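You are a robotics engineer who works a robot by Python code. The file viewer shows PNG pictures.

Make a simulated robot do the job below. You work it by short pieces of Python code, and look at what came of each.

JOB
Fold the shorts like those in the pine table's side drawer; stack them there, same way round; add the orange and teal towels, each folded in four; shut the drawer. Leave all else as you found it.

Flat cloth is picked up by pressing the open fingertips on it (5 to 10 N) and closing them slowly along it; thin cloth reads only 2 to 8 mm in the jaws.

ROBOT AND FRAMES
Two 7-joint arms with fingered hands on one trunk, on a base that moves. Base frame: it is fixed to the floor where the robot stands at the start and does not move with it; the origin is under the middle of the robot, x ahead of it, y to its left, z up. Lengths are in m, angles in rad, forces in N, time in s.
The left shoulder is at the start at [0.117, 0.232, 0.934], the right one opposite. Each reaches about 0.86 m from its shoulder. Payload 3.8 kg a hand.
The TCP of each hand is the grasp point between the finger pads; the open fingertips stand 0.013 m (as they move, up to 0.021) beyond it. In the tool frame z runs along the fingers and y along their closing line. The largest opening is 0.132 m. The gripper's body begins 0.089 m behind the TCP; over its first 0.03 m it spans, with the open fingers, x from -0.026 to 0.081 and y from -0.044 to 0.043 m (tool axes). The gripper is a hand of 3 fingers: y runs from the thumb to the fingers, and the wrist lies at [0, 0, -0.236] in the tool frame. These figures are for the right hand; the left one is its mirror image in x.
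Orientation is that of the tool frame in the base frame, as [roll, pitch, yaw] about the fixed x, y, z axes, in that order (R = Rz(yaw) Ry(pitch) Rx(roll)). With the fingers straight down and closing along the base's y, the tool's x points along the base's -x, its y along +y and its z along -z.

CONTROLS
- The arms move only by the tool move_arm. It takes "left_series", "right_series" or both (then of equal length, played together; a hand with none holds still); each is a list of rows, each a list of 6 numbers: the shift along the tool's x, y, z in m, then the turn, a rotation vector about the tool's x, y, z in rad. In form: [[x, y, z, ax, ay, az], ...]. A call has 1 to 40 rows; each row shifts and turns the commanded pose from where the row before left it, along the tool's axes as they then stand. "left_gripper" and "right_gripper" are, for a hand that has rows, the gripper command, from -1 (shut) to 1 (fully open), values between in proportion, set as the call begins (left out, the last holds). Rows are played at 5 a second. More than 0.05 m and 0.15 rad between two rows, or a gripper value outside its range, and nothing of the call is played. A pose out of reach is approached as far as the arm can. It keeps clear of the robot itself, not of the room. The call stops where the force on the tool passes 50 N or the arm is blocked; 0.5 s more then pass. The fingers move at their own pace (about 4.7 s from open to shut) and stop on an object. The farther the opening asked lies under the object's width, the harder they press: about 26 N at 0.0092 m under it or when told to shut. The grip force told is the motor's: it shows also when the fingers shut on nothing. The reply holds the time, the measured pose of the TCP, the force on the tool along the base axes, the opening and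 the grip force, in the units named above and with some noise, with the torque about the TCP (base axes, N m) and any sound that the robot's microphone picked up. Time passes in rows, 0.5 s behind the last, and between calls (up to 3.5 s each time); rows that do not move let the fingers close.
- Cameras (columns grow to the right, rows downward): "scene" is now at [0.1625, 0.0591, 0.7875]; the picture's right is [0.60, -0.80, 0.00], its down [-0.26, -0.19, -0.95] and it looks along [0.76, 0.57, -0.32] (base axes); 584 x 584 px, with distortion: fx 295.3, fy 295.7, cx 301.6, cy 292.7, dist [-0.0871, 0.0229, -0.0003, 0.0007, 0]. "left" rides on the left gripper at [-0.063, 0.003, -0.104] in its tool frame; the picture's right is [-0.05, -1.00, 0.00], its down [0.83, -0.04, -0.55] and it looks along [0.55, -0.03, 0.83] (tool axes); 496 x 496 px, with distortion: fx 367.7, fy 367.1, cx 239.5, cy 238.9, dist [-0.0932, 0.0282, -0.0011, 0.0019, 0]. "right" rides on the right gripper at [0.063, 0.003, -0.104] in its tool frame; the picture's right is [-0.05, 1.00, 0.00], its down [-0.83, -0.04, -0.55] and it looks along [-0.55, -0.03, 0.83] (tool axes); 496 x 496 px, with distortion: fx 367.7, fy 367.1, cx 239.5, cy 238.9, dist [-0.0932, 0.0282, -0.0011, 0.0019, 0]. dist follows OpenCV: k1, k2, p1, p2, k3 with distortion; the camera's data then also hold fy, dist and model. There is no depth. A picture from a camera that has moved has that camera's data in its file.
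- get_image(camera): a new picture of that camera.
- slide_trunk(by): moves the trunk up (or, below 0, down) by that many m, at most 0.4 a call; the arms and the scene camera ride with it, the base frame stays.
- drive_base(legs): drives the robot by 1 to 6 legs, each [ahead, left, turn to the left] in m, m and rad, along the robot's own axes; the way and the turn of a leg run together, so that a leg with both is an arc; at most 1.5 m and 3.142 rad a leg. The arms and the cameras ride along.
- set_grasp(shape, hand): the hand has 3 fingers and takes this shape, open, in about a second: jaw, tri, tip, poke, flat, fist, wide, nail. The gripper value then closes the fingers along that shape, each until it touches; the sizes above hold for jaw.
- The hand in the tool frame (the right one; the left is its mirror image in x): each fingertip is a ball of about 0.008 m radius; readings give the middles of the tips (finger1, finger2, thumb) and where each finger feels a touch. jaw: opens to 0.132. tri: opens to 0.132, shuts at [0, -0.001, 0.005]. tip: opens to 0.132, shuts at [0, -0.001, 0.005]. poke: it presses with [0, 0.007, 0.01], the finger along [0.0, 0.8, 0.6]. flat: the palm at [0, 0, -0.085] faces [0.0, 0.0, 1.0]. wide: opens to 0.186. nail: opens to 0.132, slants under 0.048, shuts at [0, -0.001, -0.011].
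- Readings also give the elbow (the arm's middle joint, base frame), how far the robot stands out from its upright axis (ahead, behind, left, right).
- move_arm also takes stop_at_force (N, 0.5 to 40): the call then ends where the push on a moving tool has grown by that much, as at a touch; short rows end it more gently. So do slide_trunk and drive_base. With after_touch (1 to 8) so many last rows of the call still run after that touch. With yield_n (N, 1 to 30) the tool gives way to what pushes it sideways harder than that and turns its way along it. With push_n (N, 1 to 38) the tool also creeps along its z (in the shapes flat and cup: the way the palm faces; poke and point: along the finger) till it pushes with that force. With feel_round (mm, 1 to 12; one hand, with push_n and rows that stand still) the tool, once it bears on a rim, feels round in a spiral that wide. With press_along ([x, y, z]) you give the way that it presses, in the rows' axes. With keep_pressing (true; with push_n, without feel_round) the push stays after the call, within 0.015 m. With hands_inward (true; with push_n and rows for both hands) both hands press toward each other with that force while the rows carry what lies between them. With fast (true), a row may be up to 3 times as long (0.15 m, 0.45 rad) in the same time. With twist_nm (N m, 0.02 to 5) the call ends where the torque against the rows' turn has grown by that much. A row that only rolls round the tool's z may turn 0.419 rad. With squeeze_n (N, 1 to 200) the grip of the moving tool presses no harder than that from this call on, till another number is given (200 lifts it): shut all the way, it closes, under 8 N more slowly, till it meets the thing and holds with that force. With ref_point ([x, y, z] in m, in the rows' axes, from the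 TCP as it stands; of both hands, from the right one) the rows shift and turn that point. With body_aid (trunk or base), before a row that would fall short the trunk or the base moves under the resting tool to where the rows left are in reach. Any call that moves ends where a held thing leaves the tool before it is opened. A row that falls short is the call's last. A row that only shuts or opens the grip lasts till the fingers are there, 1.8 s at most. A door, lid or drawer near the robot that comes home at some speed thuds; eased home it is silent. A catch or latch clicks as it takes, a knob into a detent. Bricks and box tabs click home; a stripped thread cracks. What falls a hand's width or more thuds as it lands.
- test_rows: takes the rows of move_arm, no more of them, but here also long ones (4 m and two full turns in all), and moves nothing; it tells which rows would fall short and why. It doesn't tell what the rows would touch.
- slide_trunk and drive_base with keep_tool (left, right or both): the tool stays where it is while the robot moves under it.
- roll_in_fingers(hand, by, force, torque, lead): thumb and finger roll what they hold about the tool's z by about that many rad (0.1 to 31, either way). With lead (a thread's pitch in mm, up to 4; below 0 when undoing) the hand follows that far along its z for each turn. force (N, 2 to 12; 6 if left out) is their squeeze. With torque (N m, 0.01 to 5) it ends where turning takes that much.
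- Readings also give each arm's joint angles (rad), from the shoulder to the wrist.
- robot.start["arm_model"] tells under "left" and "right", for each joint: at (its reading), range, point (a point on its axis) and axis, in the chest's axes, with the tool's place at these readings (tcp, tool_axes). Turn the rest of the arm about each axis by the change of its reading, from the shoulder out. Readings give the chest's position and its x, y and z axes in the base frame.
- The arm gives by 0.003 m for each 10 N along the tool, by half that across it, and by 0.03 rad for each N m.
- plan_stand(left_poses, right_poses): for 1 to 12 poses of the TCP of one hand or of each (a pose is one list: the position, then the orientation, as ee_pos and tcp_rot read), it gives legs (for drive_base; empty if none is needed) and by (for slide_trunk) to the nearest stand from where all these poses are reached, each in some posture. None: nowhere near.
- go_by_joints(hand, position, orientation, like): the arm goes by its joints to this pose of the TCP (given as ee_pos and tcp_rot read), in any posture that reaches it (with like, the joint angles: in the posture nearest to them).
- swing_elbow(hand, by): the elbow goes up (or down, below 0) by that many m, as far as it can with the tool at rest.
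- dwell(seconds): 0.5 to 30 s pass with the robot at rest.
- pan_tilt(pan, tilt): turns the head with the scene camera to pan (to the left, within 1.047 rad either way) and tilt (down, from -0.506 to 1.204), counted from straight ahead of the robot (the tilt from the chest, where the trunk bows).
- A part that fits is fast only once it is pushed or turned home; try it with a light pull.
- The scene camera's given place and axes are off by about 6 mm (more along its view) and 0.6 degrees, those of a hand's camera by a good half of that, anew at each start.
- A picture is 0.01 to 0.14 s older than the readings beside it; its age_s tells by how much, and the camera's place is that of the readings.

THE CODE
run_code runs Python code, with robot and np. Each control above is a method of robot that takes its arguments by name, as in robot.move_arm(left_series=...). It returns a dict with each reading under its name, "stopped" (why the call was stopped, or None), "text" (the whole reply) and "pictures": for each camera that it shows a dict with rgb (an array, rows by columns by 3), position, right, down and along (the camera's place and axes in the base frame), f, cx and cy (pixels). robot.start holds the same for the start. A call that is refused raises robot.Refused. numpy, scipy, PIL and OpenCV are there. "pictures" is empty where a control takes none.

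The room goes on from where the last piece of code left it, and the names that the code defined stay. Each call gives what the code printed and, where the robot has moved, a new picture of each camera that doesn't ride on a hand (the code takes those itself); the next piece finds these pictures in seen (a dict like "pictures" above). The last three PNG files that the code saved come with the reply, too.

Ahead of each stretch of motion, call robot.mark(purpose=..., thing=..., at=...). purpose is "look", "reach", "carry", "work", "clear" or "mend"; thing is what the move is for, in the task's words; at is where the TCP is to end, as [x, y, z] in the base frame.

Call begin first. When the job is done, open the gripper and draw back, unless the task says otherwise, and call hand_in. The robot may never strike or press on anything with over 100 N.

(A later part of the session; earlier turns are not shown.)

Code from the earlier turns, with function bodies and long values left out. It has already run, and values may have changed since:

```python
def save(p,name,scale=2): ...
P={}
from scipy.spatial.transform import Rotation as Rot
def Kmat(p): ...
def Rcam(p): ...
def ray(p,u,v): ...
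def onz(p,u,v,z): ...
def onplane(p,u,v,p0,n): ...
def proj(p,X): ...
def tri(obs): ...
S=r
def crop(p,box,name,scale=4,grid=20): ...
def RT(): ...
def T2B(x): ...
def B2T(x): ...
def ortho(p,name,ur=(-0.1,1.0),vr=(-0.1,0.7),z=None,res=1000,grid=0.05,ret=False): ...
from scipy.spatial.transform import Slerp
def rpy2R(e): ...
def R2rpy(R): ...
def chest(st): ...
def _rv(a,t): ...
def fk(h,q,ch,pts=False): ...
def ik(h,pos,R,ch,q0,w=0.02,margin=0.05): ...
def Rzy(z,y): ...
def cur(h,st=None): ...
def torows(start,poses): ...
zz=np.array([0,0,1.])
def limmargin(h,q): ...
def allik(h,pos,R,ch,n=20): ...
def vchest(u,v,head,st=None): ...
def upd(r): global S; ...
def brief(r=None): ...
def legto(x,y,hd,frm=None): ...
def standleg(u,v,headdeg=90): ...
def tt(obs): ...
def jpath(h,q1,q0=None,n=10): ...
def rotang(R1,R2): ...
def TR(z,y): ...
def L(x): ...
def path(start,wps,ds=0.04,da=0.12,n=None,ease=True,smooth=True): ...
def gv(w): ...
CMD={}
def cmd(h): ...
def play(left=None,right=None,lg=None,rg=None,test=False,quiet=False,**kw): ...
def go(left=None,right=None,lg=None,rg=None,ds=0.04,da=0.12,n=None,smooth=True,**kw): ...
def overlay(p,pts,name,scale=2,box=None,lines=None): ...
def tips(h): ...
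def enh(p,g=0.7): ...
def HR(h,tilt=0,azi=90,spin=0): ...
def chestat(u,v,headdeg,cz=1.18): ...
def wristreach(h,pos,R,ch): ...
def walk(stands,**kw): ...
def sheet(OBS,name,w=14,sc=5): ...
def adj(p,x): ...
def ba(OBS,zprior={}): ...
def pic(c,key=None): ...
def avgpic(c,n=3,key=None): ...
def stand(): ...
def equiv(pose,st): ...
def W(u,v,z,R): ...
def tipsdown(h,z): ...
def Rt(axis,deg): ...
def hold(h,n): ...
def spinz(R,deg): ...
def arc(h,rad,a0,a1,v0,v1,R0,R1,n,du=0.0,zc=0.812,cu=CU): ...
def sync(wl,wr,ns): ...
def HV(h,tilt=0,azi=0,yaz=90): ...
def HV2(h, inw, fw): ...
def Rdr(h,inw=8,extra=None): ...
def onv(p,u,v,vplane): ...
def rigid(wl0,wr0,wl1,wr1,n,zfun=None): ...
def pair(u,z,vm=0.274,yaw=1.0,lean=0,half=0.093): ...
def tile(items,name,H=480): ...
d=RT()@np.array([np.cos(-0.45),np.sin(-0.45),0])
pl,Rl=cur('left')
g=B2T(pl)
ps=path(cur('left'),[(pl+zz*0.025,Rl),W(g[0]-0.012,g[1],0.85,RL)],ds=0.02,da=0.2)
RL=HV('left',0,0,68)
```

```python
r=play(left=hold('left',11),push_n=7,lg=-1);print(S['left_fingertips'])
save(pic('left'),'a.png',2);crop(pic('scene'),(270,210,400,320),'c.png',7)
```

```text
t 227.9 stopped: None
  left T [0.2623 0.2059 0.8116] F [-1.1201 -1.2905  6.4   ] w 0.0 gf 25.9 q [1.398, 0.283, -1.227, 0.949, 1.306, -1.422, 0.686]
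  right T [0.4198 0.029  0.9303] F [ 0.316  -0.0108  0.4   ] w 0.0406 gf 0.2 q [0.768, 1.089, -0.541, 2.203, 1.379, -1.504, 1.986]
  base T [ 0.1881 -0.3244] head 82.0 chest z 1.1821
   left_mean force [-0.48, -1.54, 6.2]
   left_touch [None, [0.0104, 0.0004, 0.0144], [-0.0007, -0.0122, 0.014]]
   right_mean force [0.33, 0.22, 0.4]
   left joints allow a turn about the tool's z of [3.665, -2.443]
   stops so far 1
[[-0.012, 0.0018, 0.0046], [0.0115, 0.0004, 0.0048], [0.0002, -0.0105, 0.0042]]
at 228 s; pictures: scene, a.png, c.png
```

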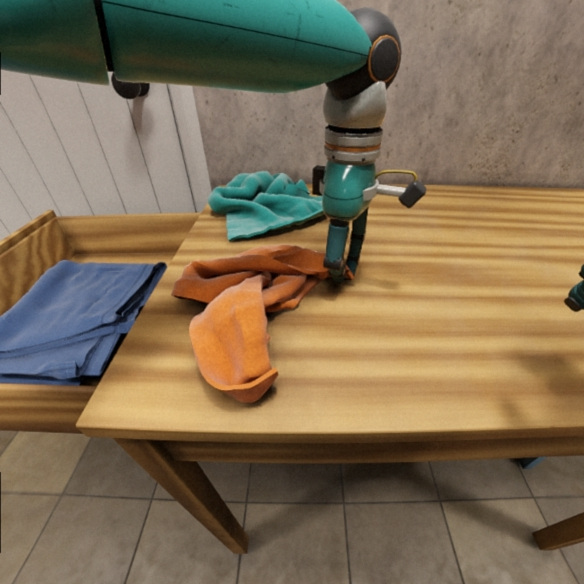

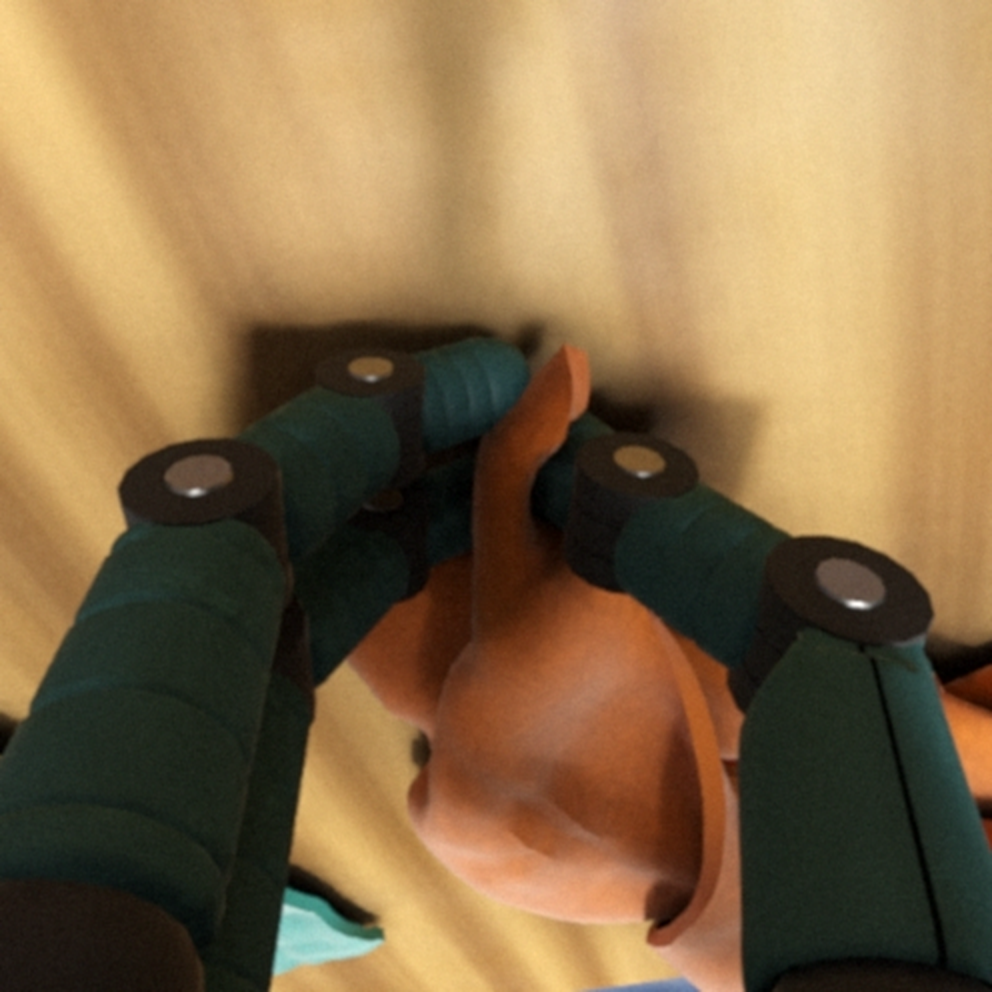

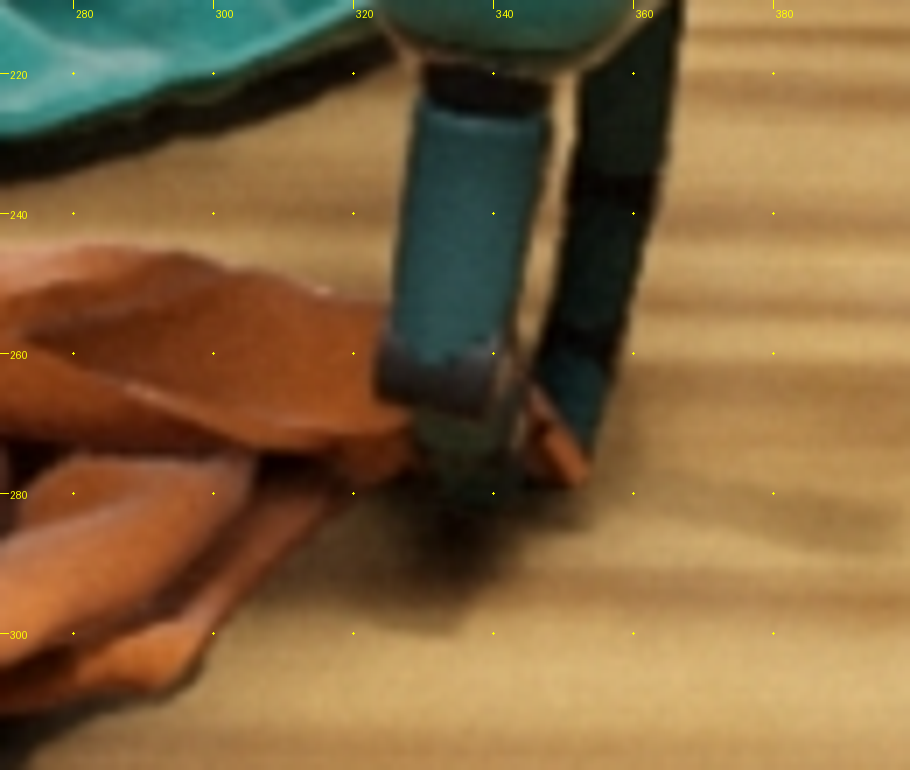

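```python
robot.mark(purpose="work",thing="orange towel (lift by a corner to open it out)",at=L(T2B([0.30,0.18,1.28])))
CMD.clear()
wl=[W(0.258,0.20,0.87,HV('left',5,-22,68)),W(0.26,0.18,1.0,HV('left',30,-10,80)),W(0.29,0.18,1.15,HV('left',55,10,100)),W(0.31,0.18,1.27,HV('left',75,25,115))]
t=play(left=wl,test=True)
if 'every row' in t['text']:
    r=go(left=wl[:1],n=3,quiet=True);print(S['left_fingertips']);save(pic('left'),'b.png',1)
    r=go(left=wl[1:],ds=0.03)
    r=upd(robot.pan_tilt(pan=-0.1,tilt=0.15))
    save(pic('scene','s37'),'a.png',2);print(S['left_fingertips'])
```

```text
TEST: every row is in reach
[[-0.012, 0.0018, 0.0046], [0.0115, 0.0004, 0.0048], [0.0002, -0.0105, 0.0042]]
t 232.8 stopped: None
  left T [0.3098 0.1802 1.2672] F [ 0.471  -1.0287 -1.6   ] w 0.0 gf 25.5 q [1.346, 0.749, -0.527, 1.936, 1.143, -0.967, 1.958]
  right T [0.4198 0.0294 0.9299] F [0.1046 0.2812 0.4   ] w 0.0406 gf 0.1 q [0.768, 1.089, -0.539, 2.204, 1.379, -1.504, 1.988]
  base T [ 0.1881 -0.3244] head 82.0 chest z 1.1819
   left joints allow a turn about the tool's z of [6.283, -1.92]
   stops so far 1
[[-0.012, 0.0018, 0.0046], [0.0115, 0.0004, 0.0048], [-0.0001, -0.0084, 0.0036]]
at 234 s; pictures: scene, b.png, a.png
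```

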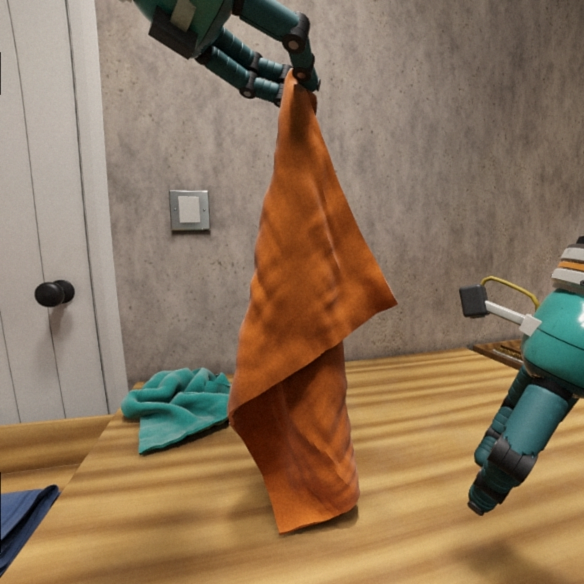

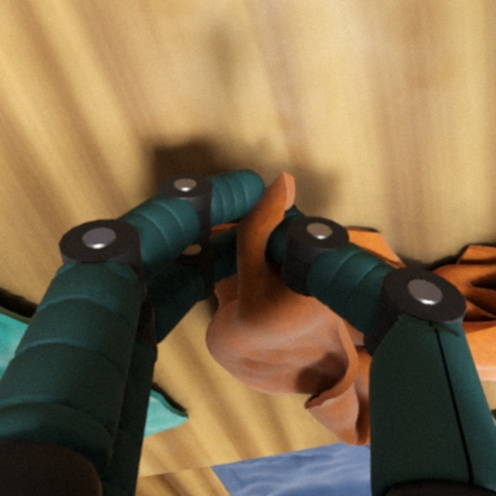

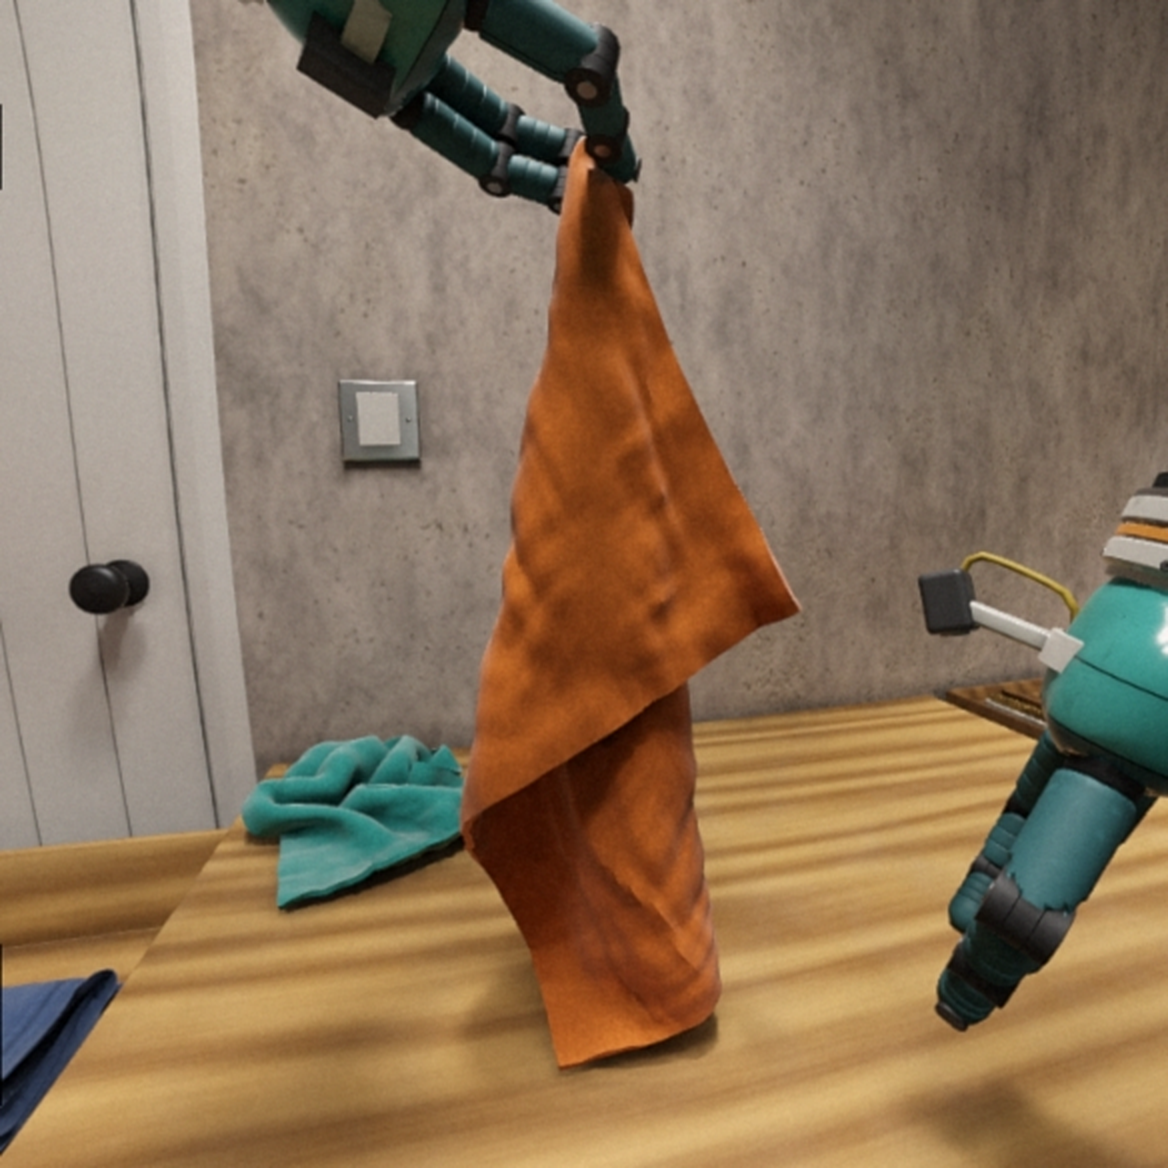

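```python
s37=avgpic('scene',2,'s37');l37=avgpic('left',2,'l37');r37=avgpic('right',1,'r37')
o,d=ray(s37,398,303)
pts=[o+d*t for t in np.arange(0.2,0.5,0.05)];print(B2T(pts))
overlay(l37,pts,'a.png');overlay(r37,pts,'b.png',1)
pin=tips('left').mean(0);print([round(np.linalg.norm(x-pin),3) for x in pts])
```

```text
[[0.3384 0.0454 1.0675]
 [0.3649 0.0869 1.0584]
 [0.3913 0.1283 1.0494]
 [0.4178 0.1698 1.0403]
 [0.4442 0.2112 1.0313]
 [0.4707 0.2527 1.0222]]
[np.float64(0.241), np.float64(0.233), np.float64(0.236), np.float64(0.249), np.float64(0.27), np.float64(0.299)]
at 237 s; pictures: a.png, b.png
```

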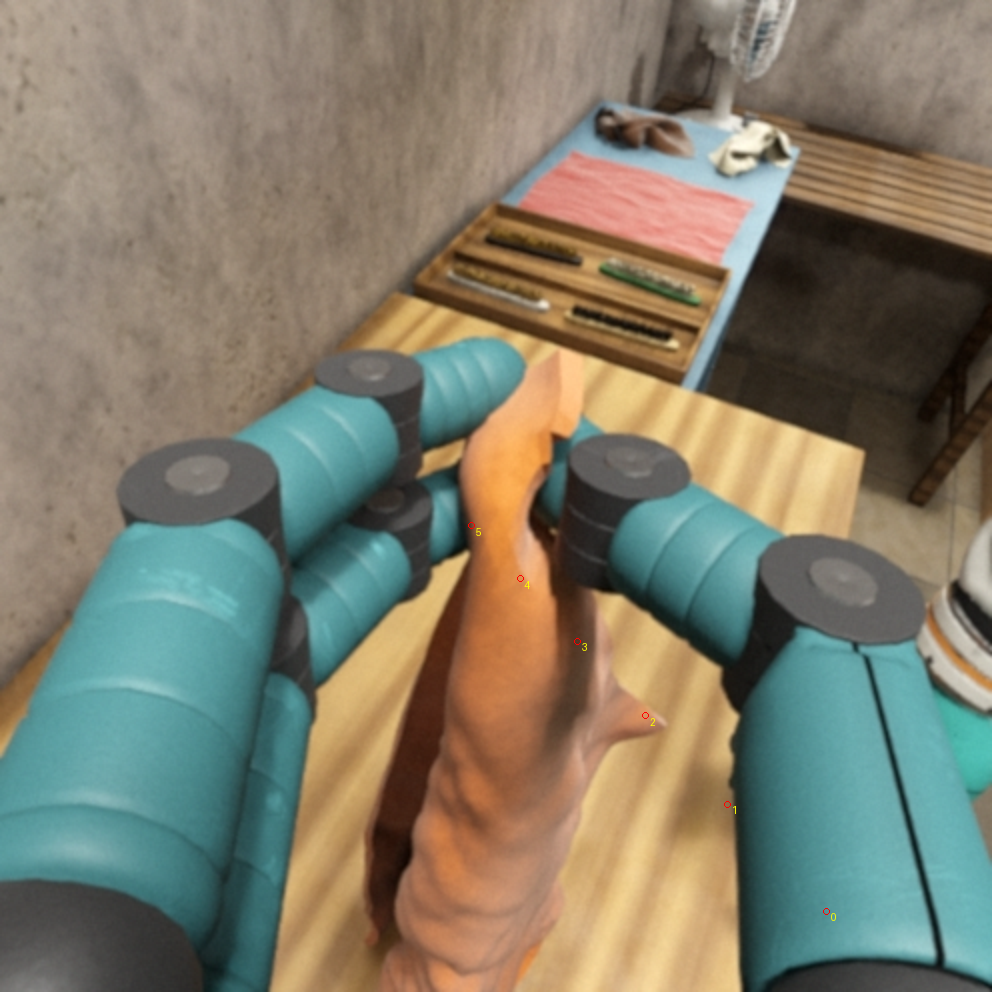

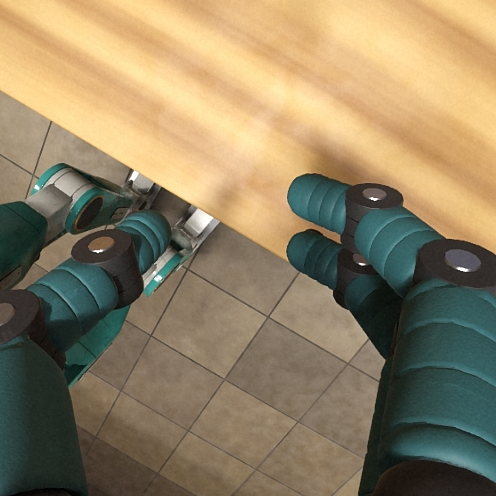

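```python
C2,e=tt([(s37,398,303),(l37,333,361)]);print(C2,e)
def HZ(azi,pitch=0,yaz=None):
    """fingers toward table azimuth azi, pitched down by pitch; closing line level"""
    a=np.radians(azi);p_=np.radians(pitch);ya=np.radians(yaz)
    return TR([np.cos(a)*np.cos(p_),np.sin(a)*np.cos(p_),-np.sin(p_)],[np.cos(ya),np.sin(ya),0])
RR=HZ(148,5,58)
robot.mark(purpose="reach",thing="orange towel (second corner)",at=L(T2B(C2)))
wr=[W(0.47,0.04,0.99,HZ(150,45,50)),(T2B(C2)-RR[:,2]*0.045,RR)]
t=play(right=wr+[(T2B(C2)+RR[:,2]*0.022,RR)],test=True)
if 'every row' in t['text']:
    r=go(right=wr,rg=gv(0.045))
    r38=avgpic('right',1,'r38');s38=avgpic('scene',1,'s38');l38=avgpic('left',1,'l38')
    overlay(r38,list(tips('right'))+[T2B(C2)],'a.png');overlay(s38,list(tips('right'))+[T2B(C2)],'b.png',4,(300,200,540,400));overlay(l38,list(tips('right'))+[T2B(C2)],'c.png',4,(250,280,450,450))
```

```text
[0.3884 0.12   1.052 ] [0.0023, 0.0023]
TEST: every row is in reach
t 240.2 stopped: None
  left T [0.3099 0.1802 1.2672] F [ 0.3424 -1.0876 -1.7   ] w 0.0 gf 26.3 q [1.349, 0.749, -0.527, 1.934, 1.147, -0.97, 1.957]
  right T [0.4273 0.0958 1.0567] F [0.0697 0.1875 0.3   ] w 0.0442 gf 0.0 q [0.276, 0.801, 0.066, 1.995, 1.958, -0.934, 0.67]
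  base T [ 0.1881 -0.3244] head 82.0 chest z 1.1819
   right joints allow a turn about the tool's z of [2.967, -3.665]
   stops so far 1
at 240 s; pictures: scene, a.png, b.png, c.png
```

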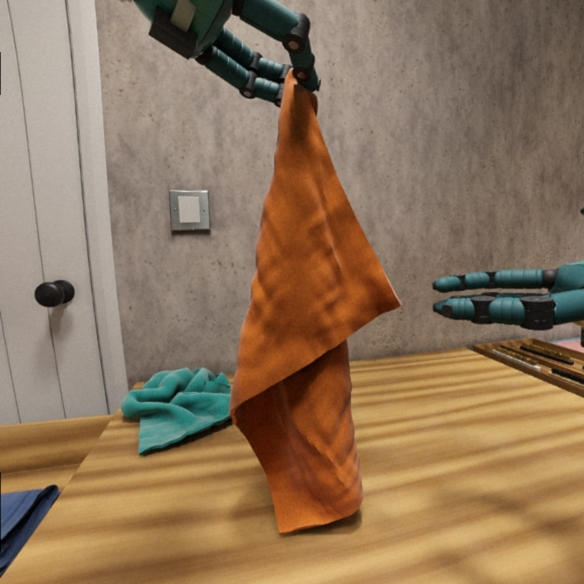

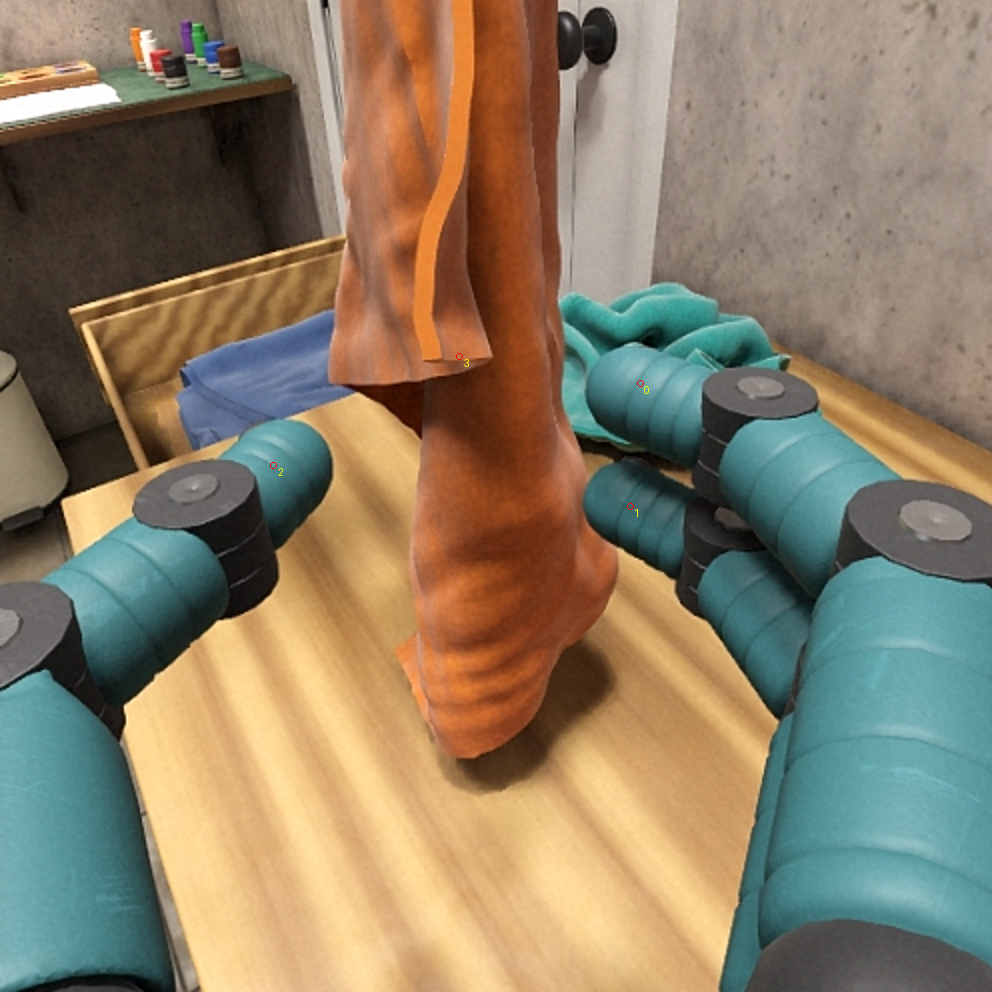

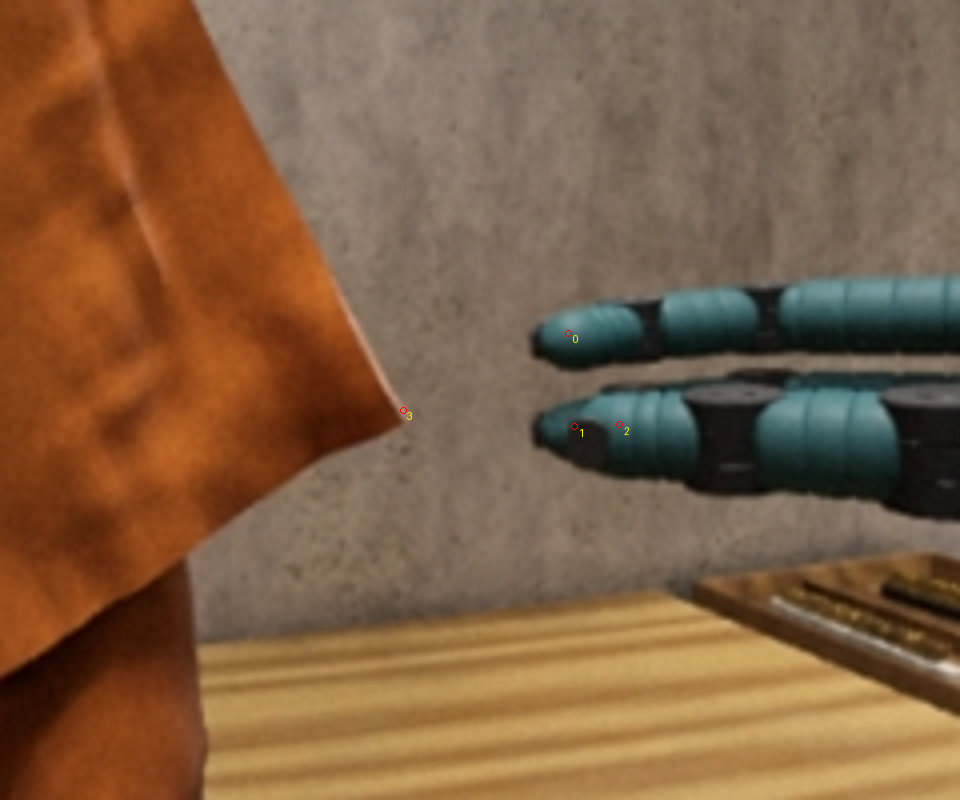

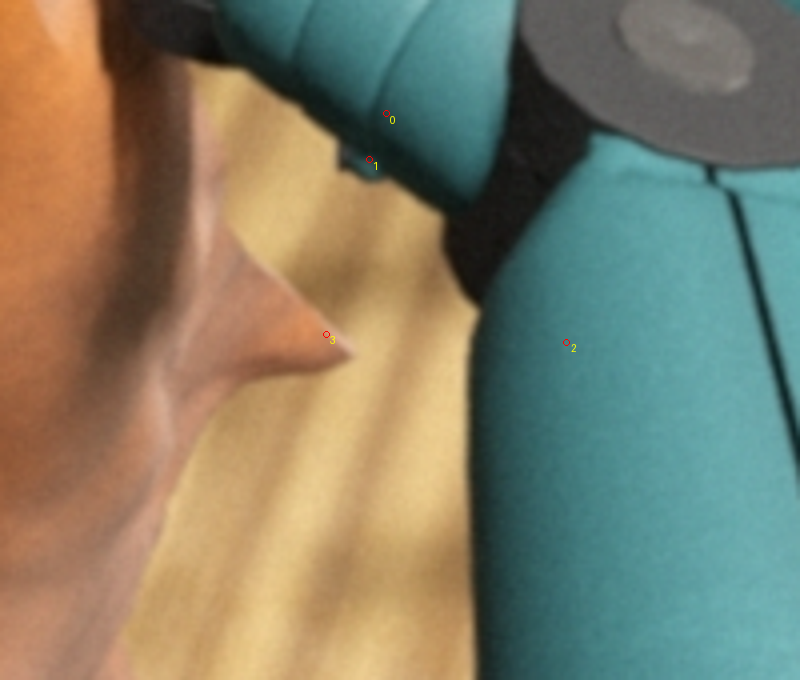

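```python
g=T2B(C2)+RR[:,2]*0.023+zz*0.006-RR[:,1]*0.001
ps=path(cmd('right'),[(g,RR)],n=4)
r=play(right=ps,quiet=True)
save(pic('right'),'a.png',1)
r=play(right=hold('right',9),rg=-1);print(S['right_fingertips'])
save(pic('right'),'b.png',1);crop(pic('scene'),(300,200,540,400),'c.png',4)
```

```text
t 245.5 stopped: None
  left T [0.31   0.1803 1.267 ] F [ 0.1549 -1.0178 -1.8   ] w 0.0 gf 25.9 q [1.349, 0.749, -0.527, 1.934, 1.147, -0.97, 1.957]
  right T [0.3688 0.131  1.0564] F [-0.1766  0.3858  0.6   ] w 0.0 gf 26.1 q [0.419, 0.747, -0.11, 1.983, 1.792, -0.824, 0.787]
  base T [ 0.1881 -0.3244] head 82.0 chest z 1.1819
   left_mean force [0.6, -0.97, -1.72]
   right_mean force [-0.34, 0.19, 0.5]
   right joints allow a turn about the tool's z of [2.967, -3.665]
   stops so far 1
[[0.0123, 0.0041, 0.0046], [-0.012, 0.0068, 0.0068], [0.0001, -0.0087, 0.0045]]
at 246 s; pictures: scene, a.png, b.png, c.png
```

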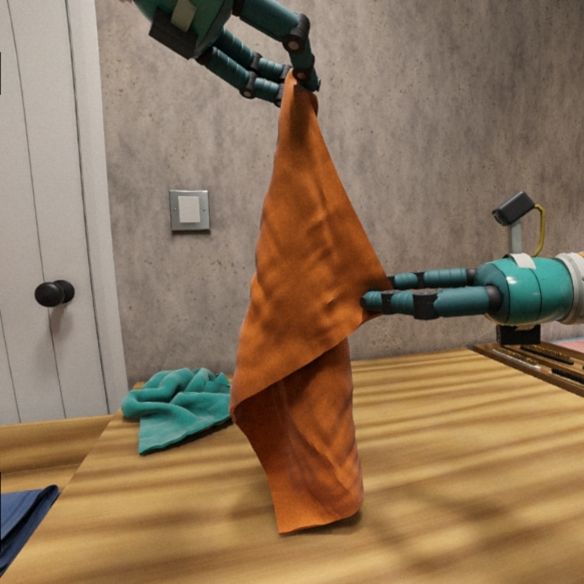

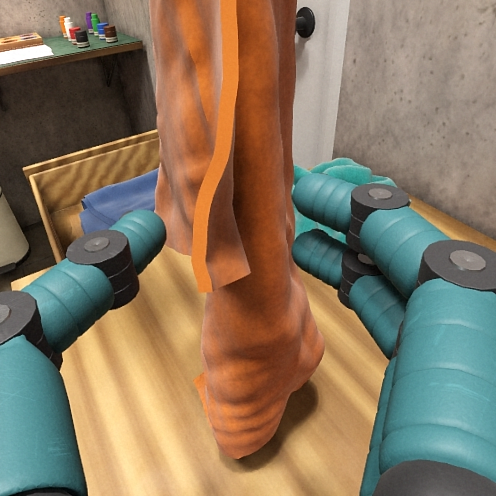

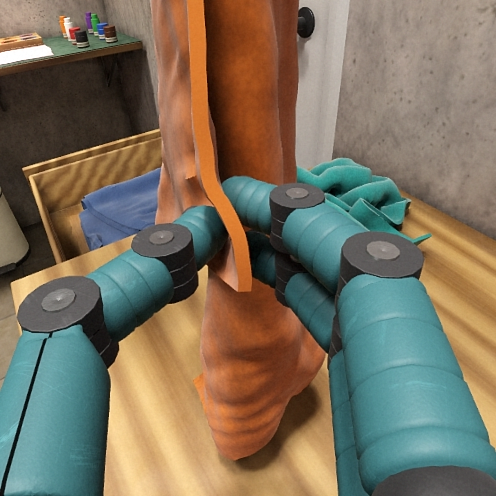

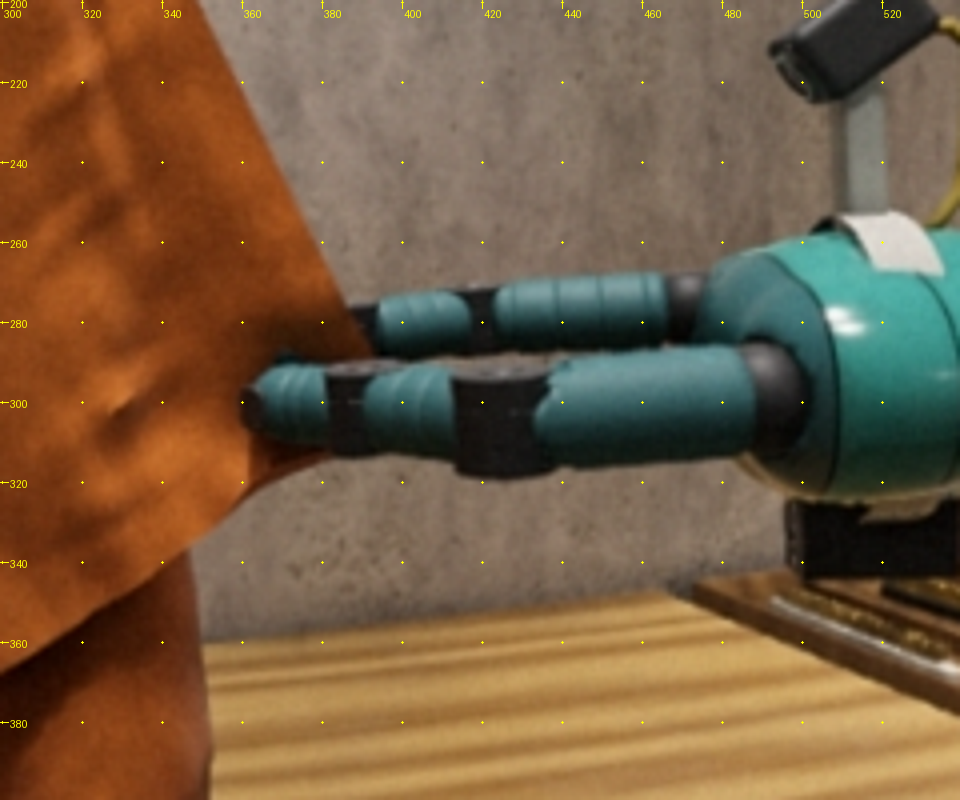

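```python
robot.mark(purpose="work",thing="orange towel (hang it flat by two corners)",at=L(T2B([0.47,0.08,1.27])))
def swing(L0,R0,L1,R1,n,len1=None):
    """both hands: midpoint straight, the line between them turned (3-D) at about constant length"""
    m0=(L0[0]+R0[0])/2;m1=(L1[0]+R1[0])/2;d0=R0[0]-L0[0];d1=R1[0]-L1[0];l0=np.linalg.norm(d0);l1=np.linalg.norm(d1)
    ax=np.cross(d0,d1);ang=np.arctan2(np.linalg.norm(ax),d0@d1);ax=ax/max(np.linalg.norm(ax),1e-9)
    sl=Slerp([0,1],Rot.from_matrix([L0[1],L1[1]]));sr=Slerp([0,1],Rot.from_matrix([R0[1],R1[1]]));A=[];B=[]
    for t in np.linspace(0,1,n+1)[1:]:
        t=0.5*t+0.5*(3*t*t-2*t**3);m=m0+(m1-m0)*t;ln=l0+(l1-l0)*t-0.012*np.sin(np.pi*t)
        d=Rot.from_rotvec(ax*ang*t).apply(d0/l0)*ln;A.append((m-d/2,sl(t).as_matrix()));B.append((m+d/2,sr(t).as_matrix()))
    return A,B
st=(0.47,-0.38,90)
L1=equiv(W(0.364,0.08,1.26,HV2('left',58,10)),st);R1=equiv(W(0.576,0.08,1.26,HV2('right',45,10)),st)
a,b=swing(cmd('left'),cmd('right'),L1,R1,14)
t=play(a,b,test=True)
if 'every row' in t['text']:
    r=play(a,b);print(S['left_fingertips'],S['right_fingertips'])
    r=upd(robot.pan_tilt(pan=0.0,tilt=0.15))
    save(pic('scene','s39'),'a.png',2);save(pic('left'),'b.png',1);save(pic('right'),'c.png',1)
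```

```text
TEST: every row is in reach
t 248.8 stopped: None
  left T [0.15   0.1452 1.257 ] F [ 8.819  -2.1061  0.1   ] w 0.0 gf 26.2 q [1.262, 0.99, -0.272, 1.686, 2.018, -1.443, 0.946]
  right T [0.3543 0.1146 1.2598] F [-8.2891  0.9489 -1.1   ] w 0.0 gf 25.7 q [1.436, 0.99, -0.38, 1.651, 1.934, -1.602, 1.031]
  base T [ 0.188  -0.3244] head 82.0 chest z 1.1824
   left joints allow a turn about the tool's z of [4.014, -2.269]
   right joints allow a turn about the tool's z of [2.094, -4.014]
   stops so far 1
[[-0.012, 0.0018, 0.0046], [0.0122, 0.0008, 0.0051], [-0.0001, -0.0084, 0.0036]] [[0.012, 0.0051, 0.0052], [-0.0114, 0.0065, 0.0068], [-0.0007, -0.0067, 0.004]]
at 251 s; pictures: scene, a.png, b.png, c.png
```

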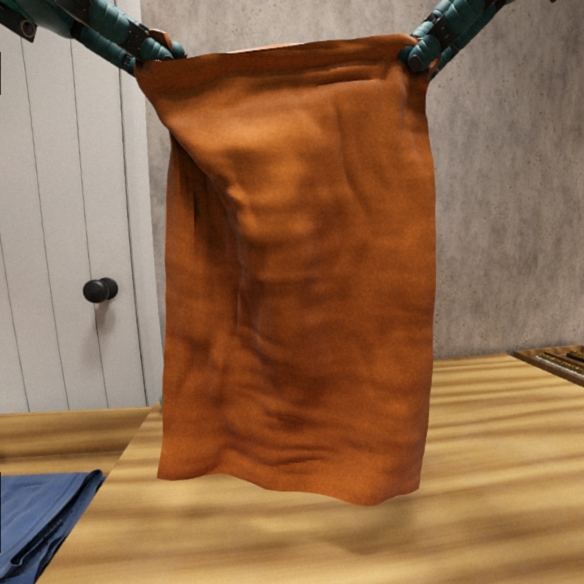

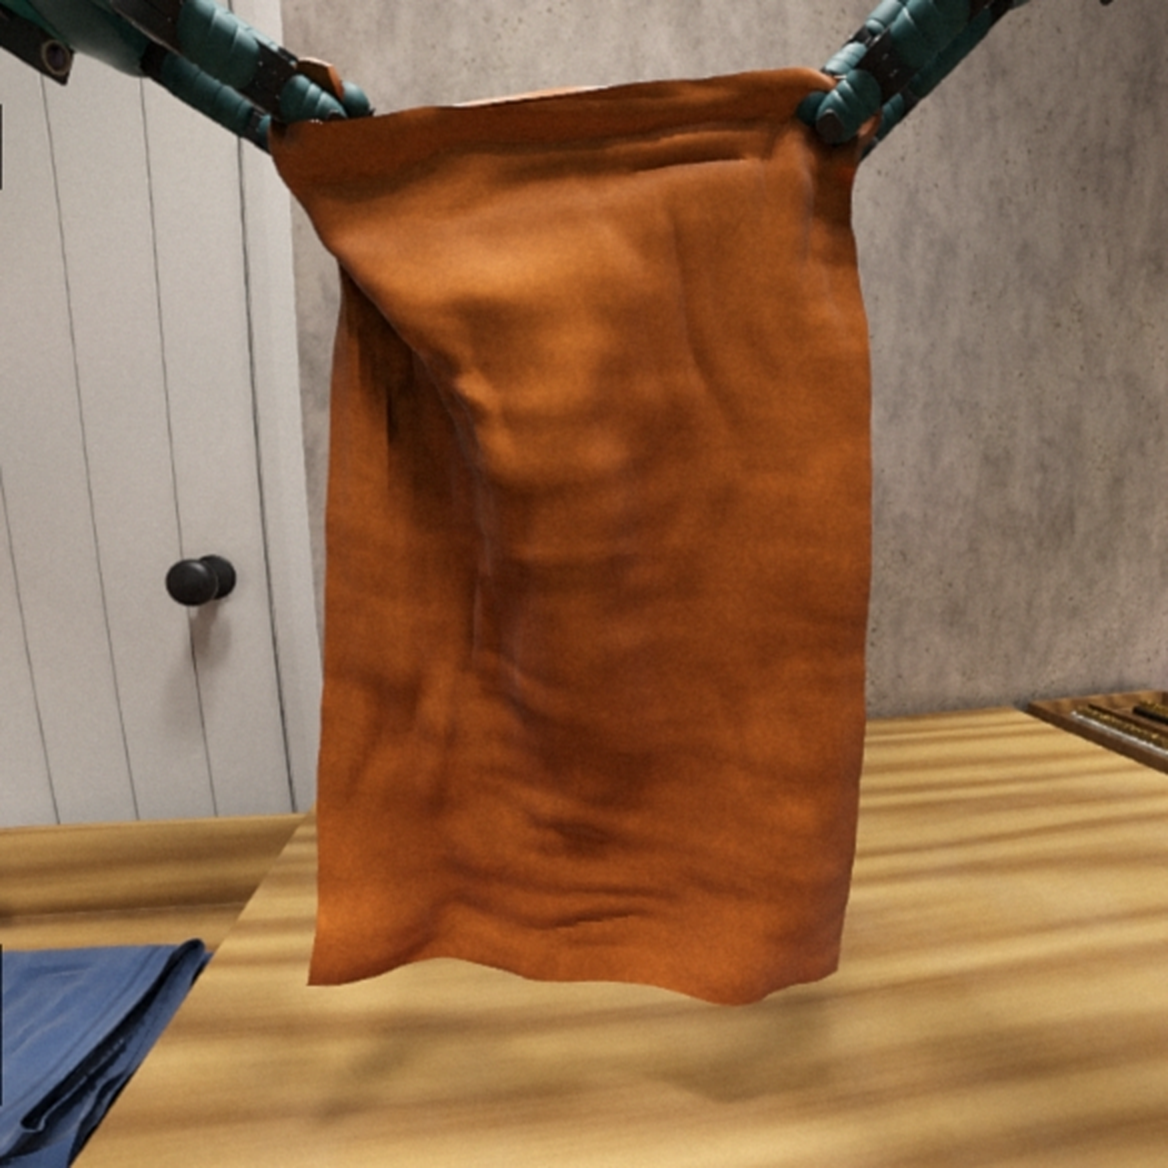

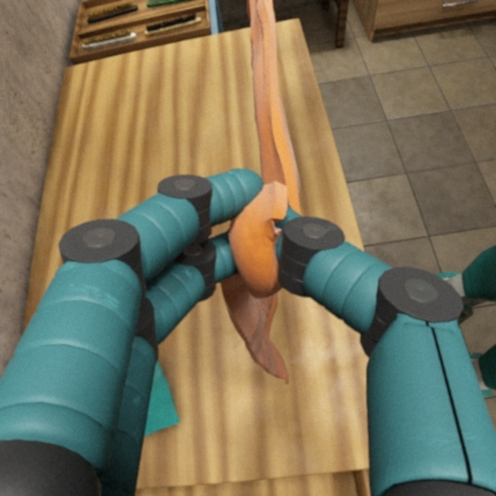

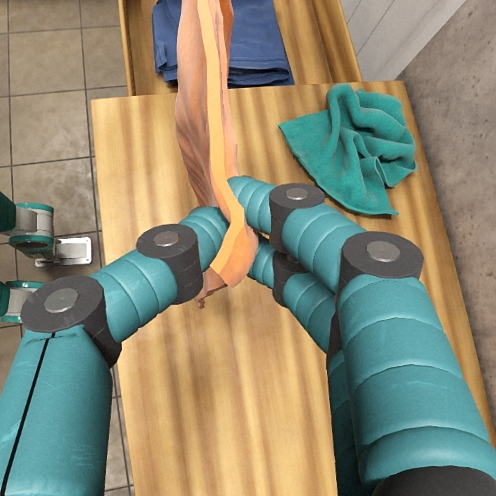

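```python
pl,Rl=cmd('left');pr,Rr=cmd('right');d=(pr-pl)/np.linalg.norm(pr-pl)
r=go(left=[(pl+d*0.008,Rl)],right=[(pr-d*0.008,Rr)],n=2)
robot.mark(purpose="carry",thing="orange towel (to the free part of the table)",at=L(T2B([0.47,0.08,1.26])))
r=walk([st])
s40=pic('scene','s40');save(s40,'a.png',2);save(pic('left','l40'),'b.png',1);save(pic('right','r40'),'c.png',1)
```

```text
t 253.5 stopped: None
  left T [0.1546 0.1447 1.257 ] F [ 1.3494 -1.2487 -0.8   ] w 0.0 gf 26.0 q [1.271, 0.983, -0.281, 1.689, 2.007, -1.442, 0.958]
  right T [0.349  0.1166 1.2606] F [-1.3122  0.488  -0.2   ] w 0.0 gf 25.6 q [1.447, 0.979, -0.389, 1.649, 1.923, -1.597, 1.044]
  base T [ 0.1881 -0.3244] head 82.0 chest z 1.1824
   left joints allow a turn about the tool's z of [4.014, -2.269]
   right joints allow a turn about the tool's z of [2.094, -4.014]
   stops so far 1
t 256.8 stopped: None
  left T [0.3671 0.0795 1.2568] F [ 1.5128 -1.0961 -0.6   ] w 0.0 gf 25.7 q [1.272, 0.983, -0.283, 1.689, 2.007, -1.442, 0.958]
  right T [0.5635 0.0794 1.2604] F [-1.4865  0.0194  0.2   ] w 0.0 gf 25.8 q [1.445, 0.979, -0.389, 1.651, 1.923, -1.595, 1.044]
  base T [ 0.466  -0.3789] head 90.2 chest z 1.1824
   stops so far 1
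at 258 s; pictures: scene, a.png, b.png, c.png
```

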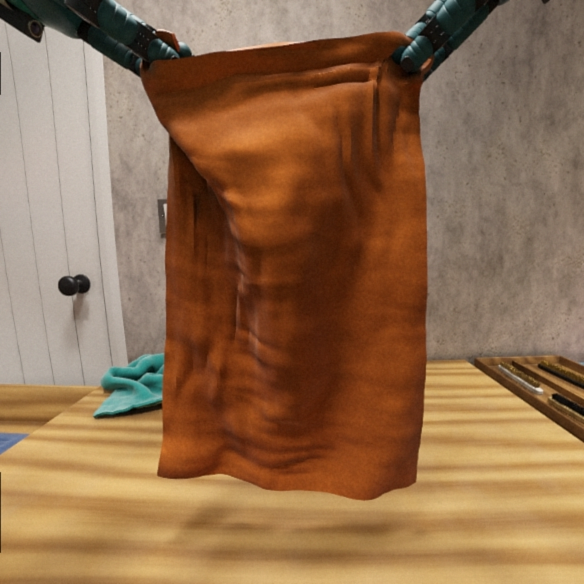

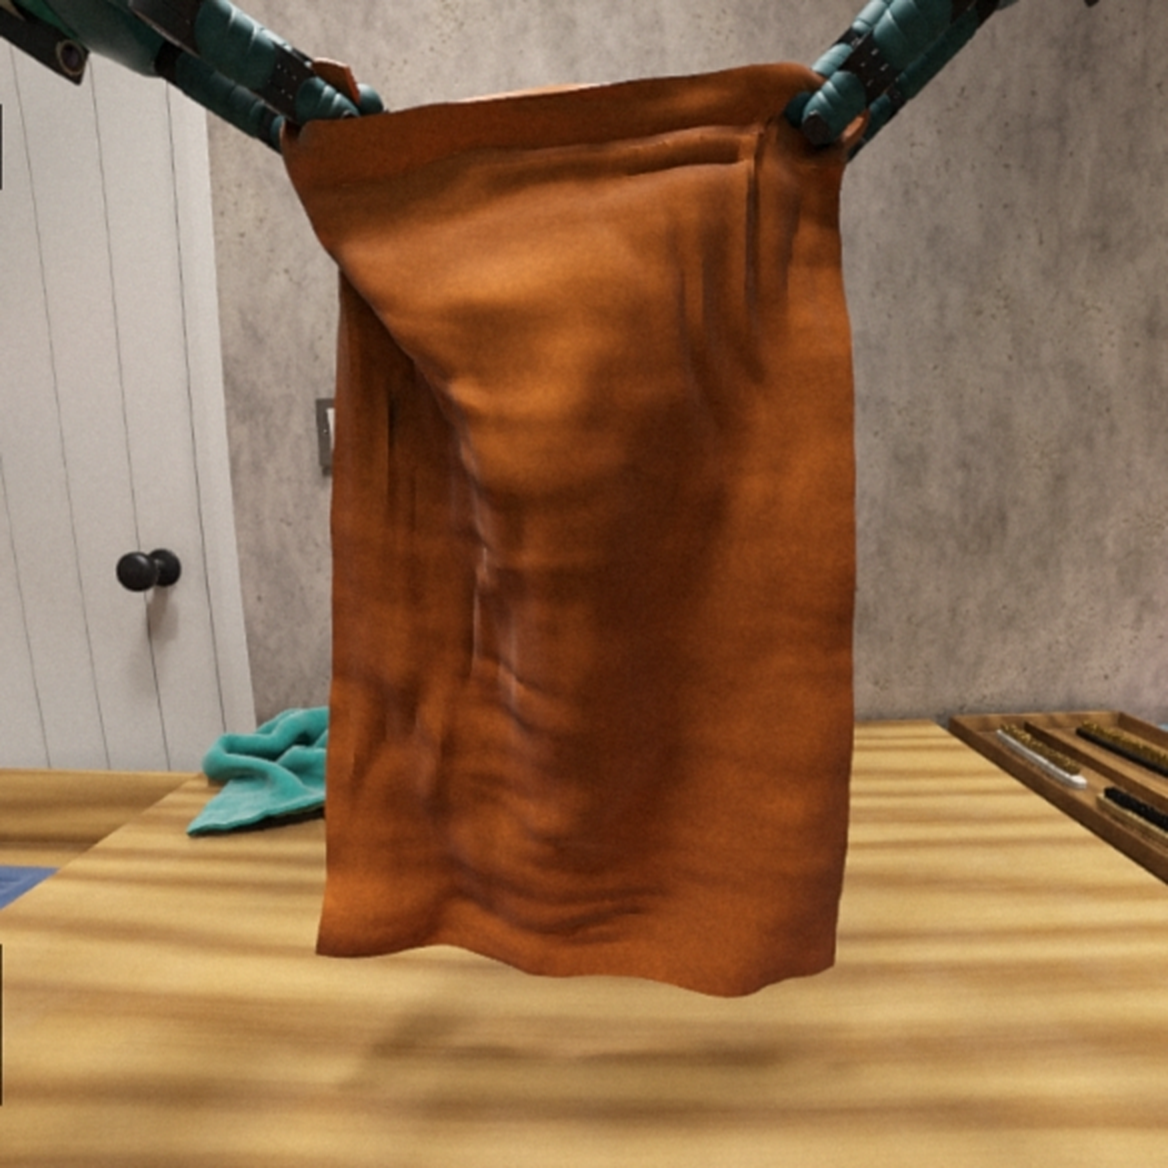

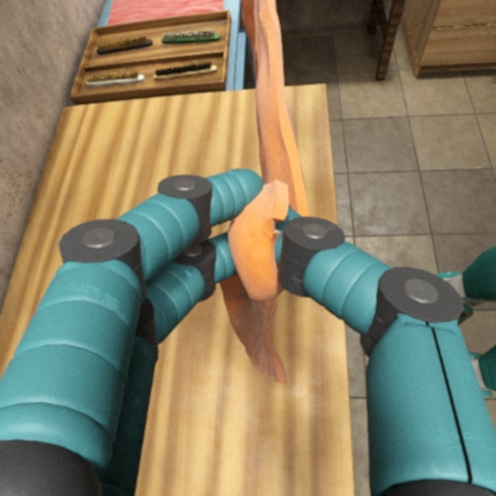

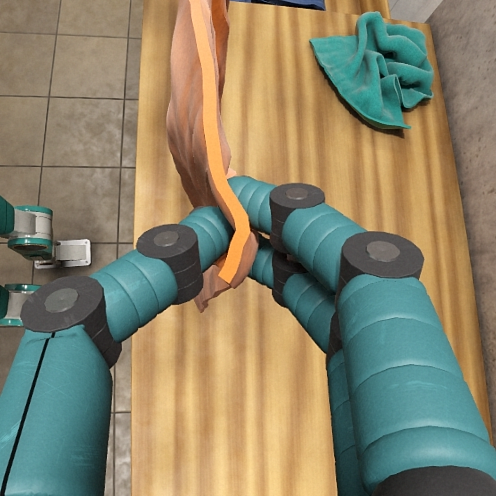

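```python
s40,l40,r40=P['s40'],P['l40'],P['r40']
print('BL',tt([(s40,158,476),(l40,285,383)]));print('BR',tt([(s40,417,482),(r40,202,311)]))
for uv in [(220,472),(270,486),(367,498),(390,32),(190,52)]: print(uv,onv(s40,*uv,0.08))
```

```text
BL (array([0.3361, 0.0727, 0.8906]), [0.0039, 0.0039])
BR (array([0.5874, 0.0878, 0.8666]), [0.003, 0.003])
(220, 472) [0.3909 0.08   0.8883]
(270, 486) [0.4398 0.08   0.8721]
(367, 498) [0.5372 0.08   0.8555]
(390, 32) [0.5465 0.08   1.2762]
(190, 52) [0.3857 0.08   1.2629]
at 258 s; pictures: none, as the robot has not moved
```

```python
robot.mark(purpose="work",thing="orange towel (first fold)",at=L(T2B([0.465,0.08,0.84])))
def tw(v,z,fw,um=0.465,half=0.099,dzl=-0.012,il=55,ir=45):
    return W(um-half,v,z+dzl,HV2('left',il,fw)),W(um+half,v,z,HV2('right',ir,fw))
seq=[tw(0.035,1.225,8),tw(0.07,1.18,8),tw(0.16,1.10,14),tw(0.265,1.008,24,il=52)]
back=[tw(0.2,0.975,24,il=52),tw(0.08,0.845,28,il=52,dzl=0)]
t=play([x[0] for x in seq+back],[x[1] for x in seq+back],test=True)
if 'every row' in t['text']:
    r=go([x[0] for x in seq],[x[1] for x in seq],ds=0.022)
    r=upd(robot.pan_tilt(pan=0.0,tilt=0.6))
    s41=avgpic('scene',2,'s41');save(s41,'a.png',2);save(pic('left','l41'),'b.png',1);ortho(s41,'o1.png',ur=(0.25,0.7),vr=(-0.02,0.35),z=0.802,res=2000)
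```

```text
TEST: every row is in reach
t 262.7 stopped: None
  left T [0.3668 0.2656 0.9963] F [ 2.9056 -1.0806 -0.6   ] w 0.0 gf 26.1 q [1.122, 0.632, -0.457, 1.042, 1.676, -1.223, 0.082]
  right T [0.5636 0.2644 1.0078] F [-2.5632 -0.007  -0.6   ] w 0.0 gf 26.3 q [1.162, 0.672, -0.527, 1.147, 1.578, -1.213, 0.248]
  base T [ 0.4662 -0.379 ] head 90.2 chest z 1.1825
   left joints allow a turn about the tool's z of [2.967, -2.967]
   right joints allow a turn about the tool's z of [2.618, -3.142]
   stops so far 1
at 264 s; pictures: scene, a.png, b.png, o1.png
```

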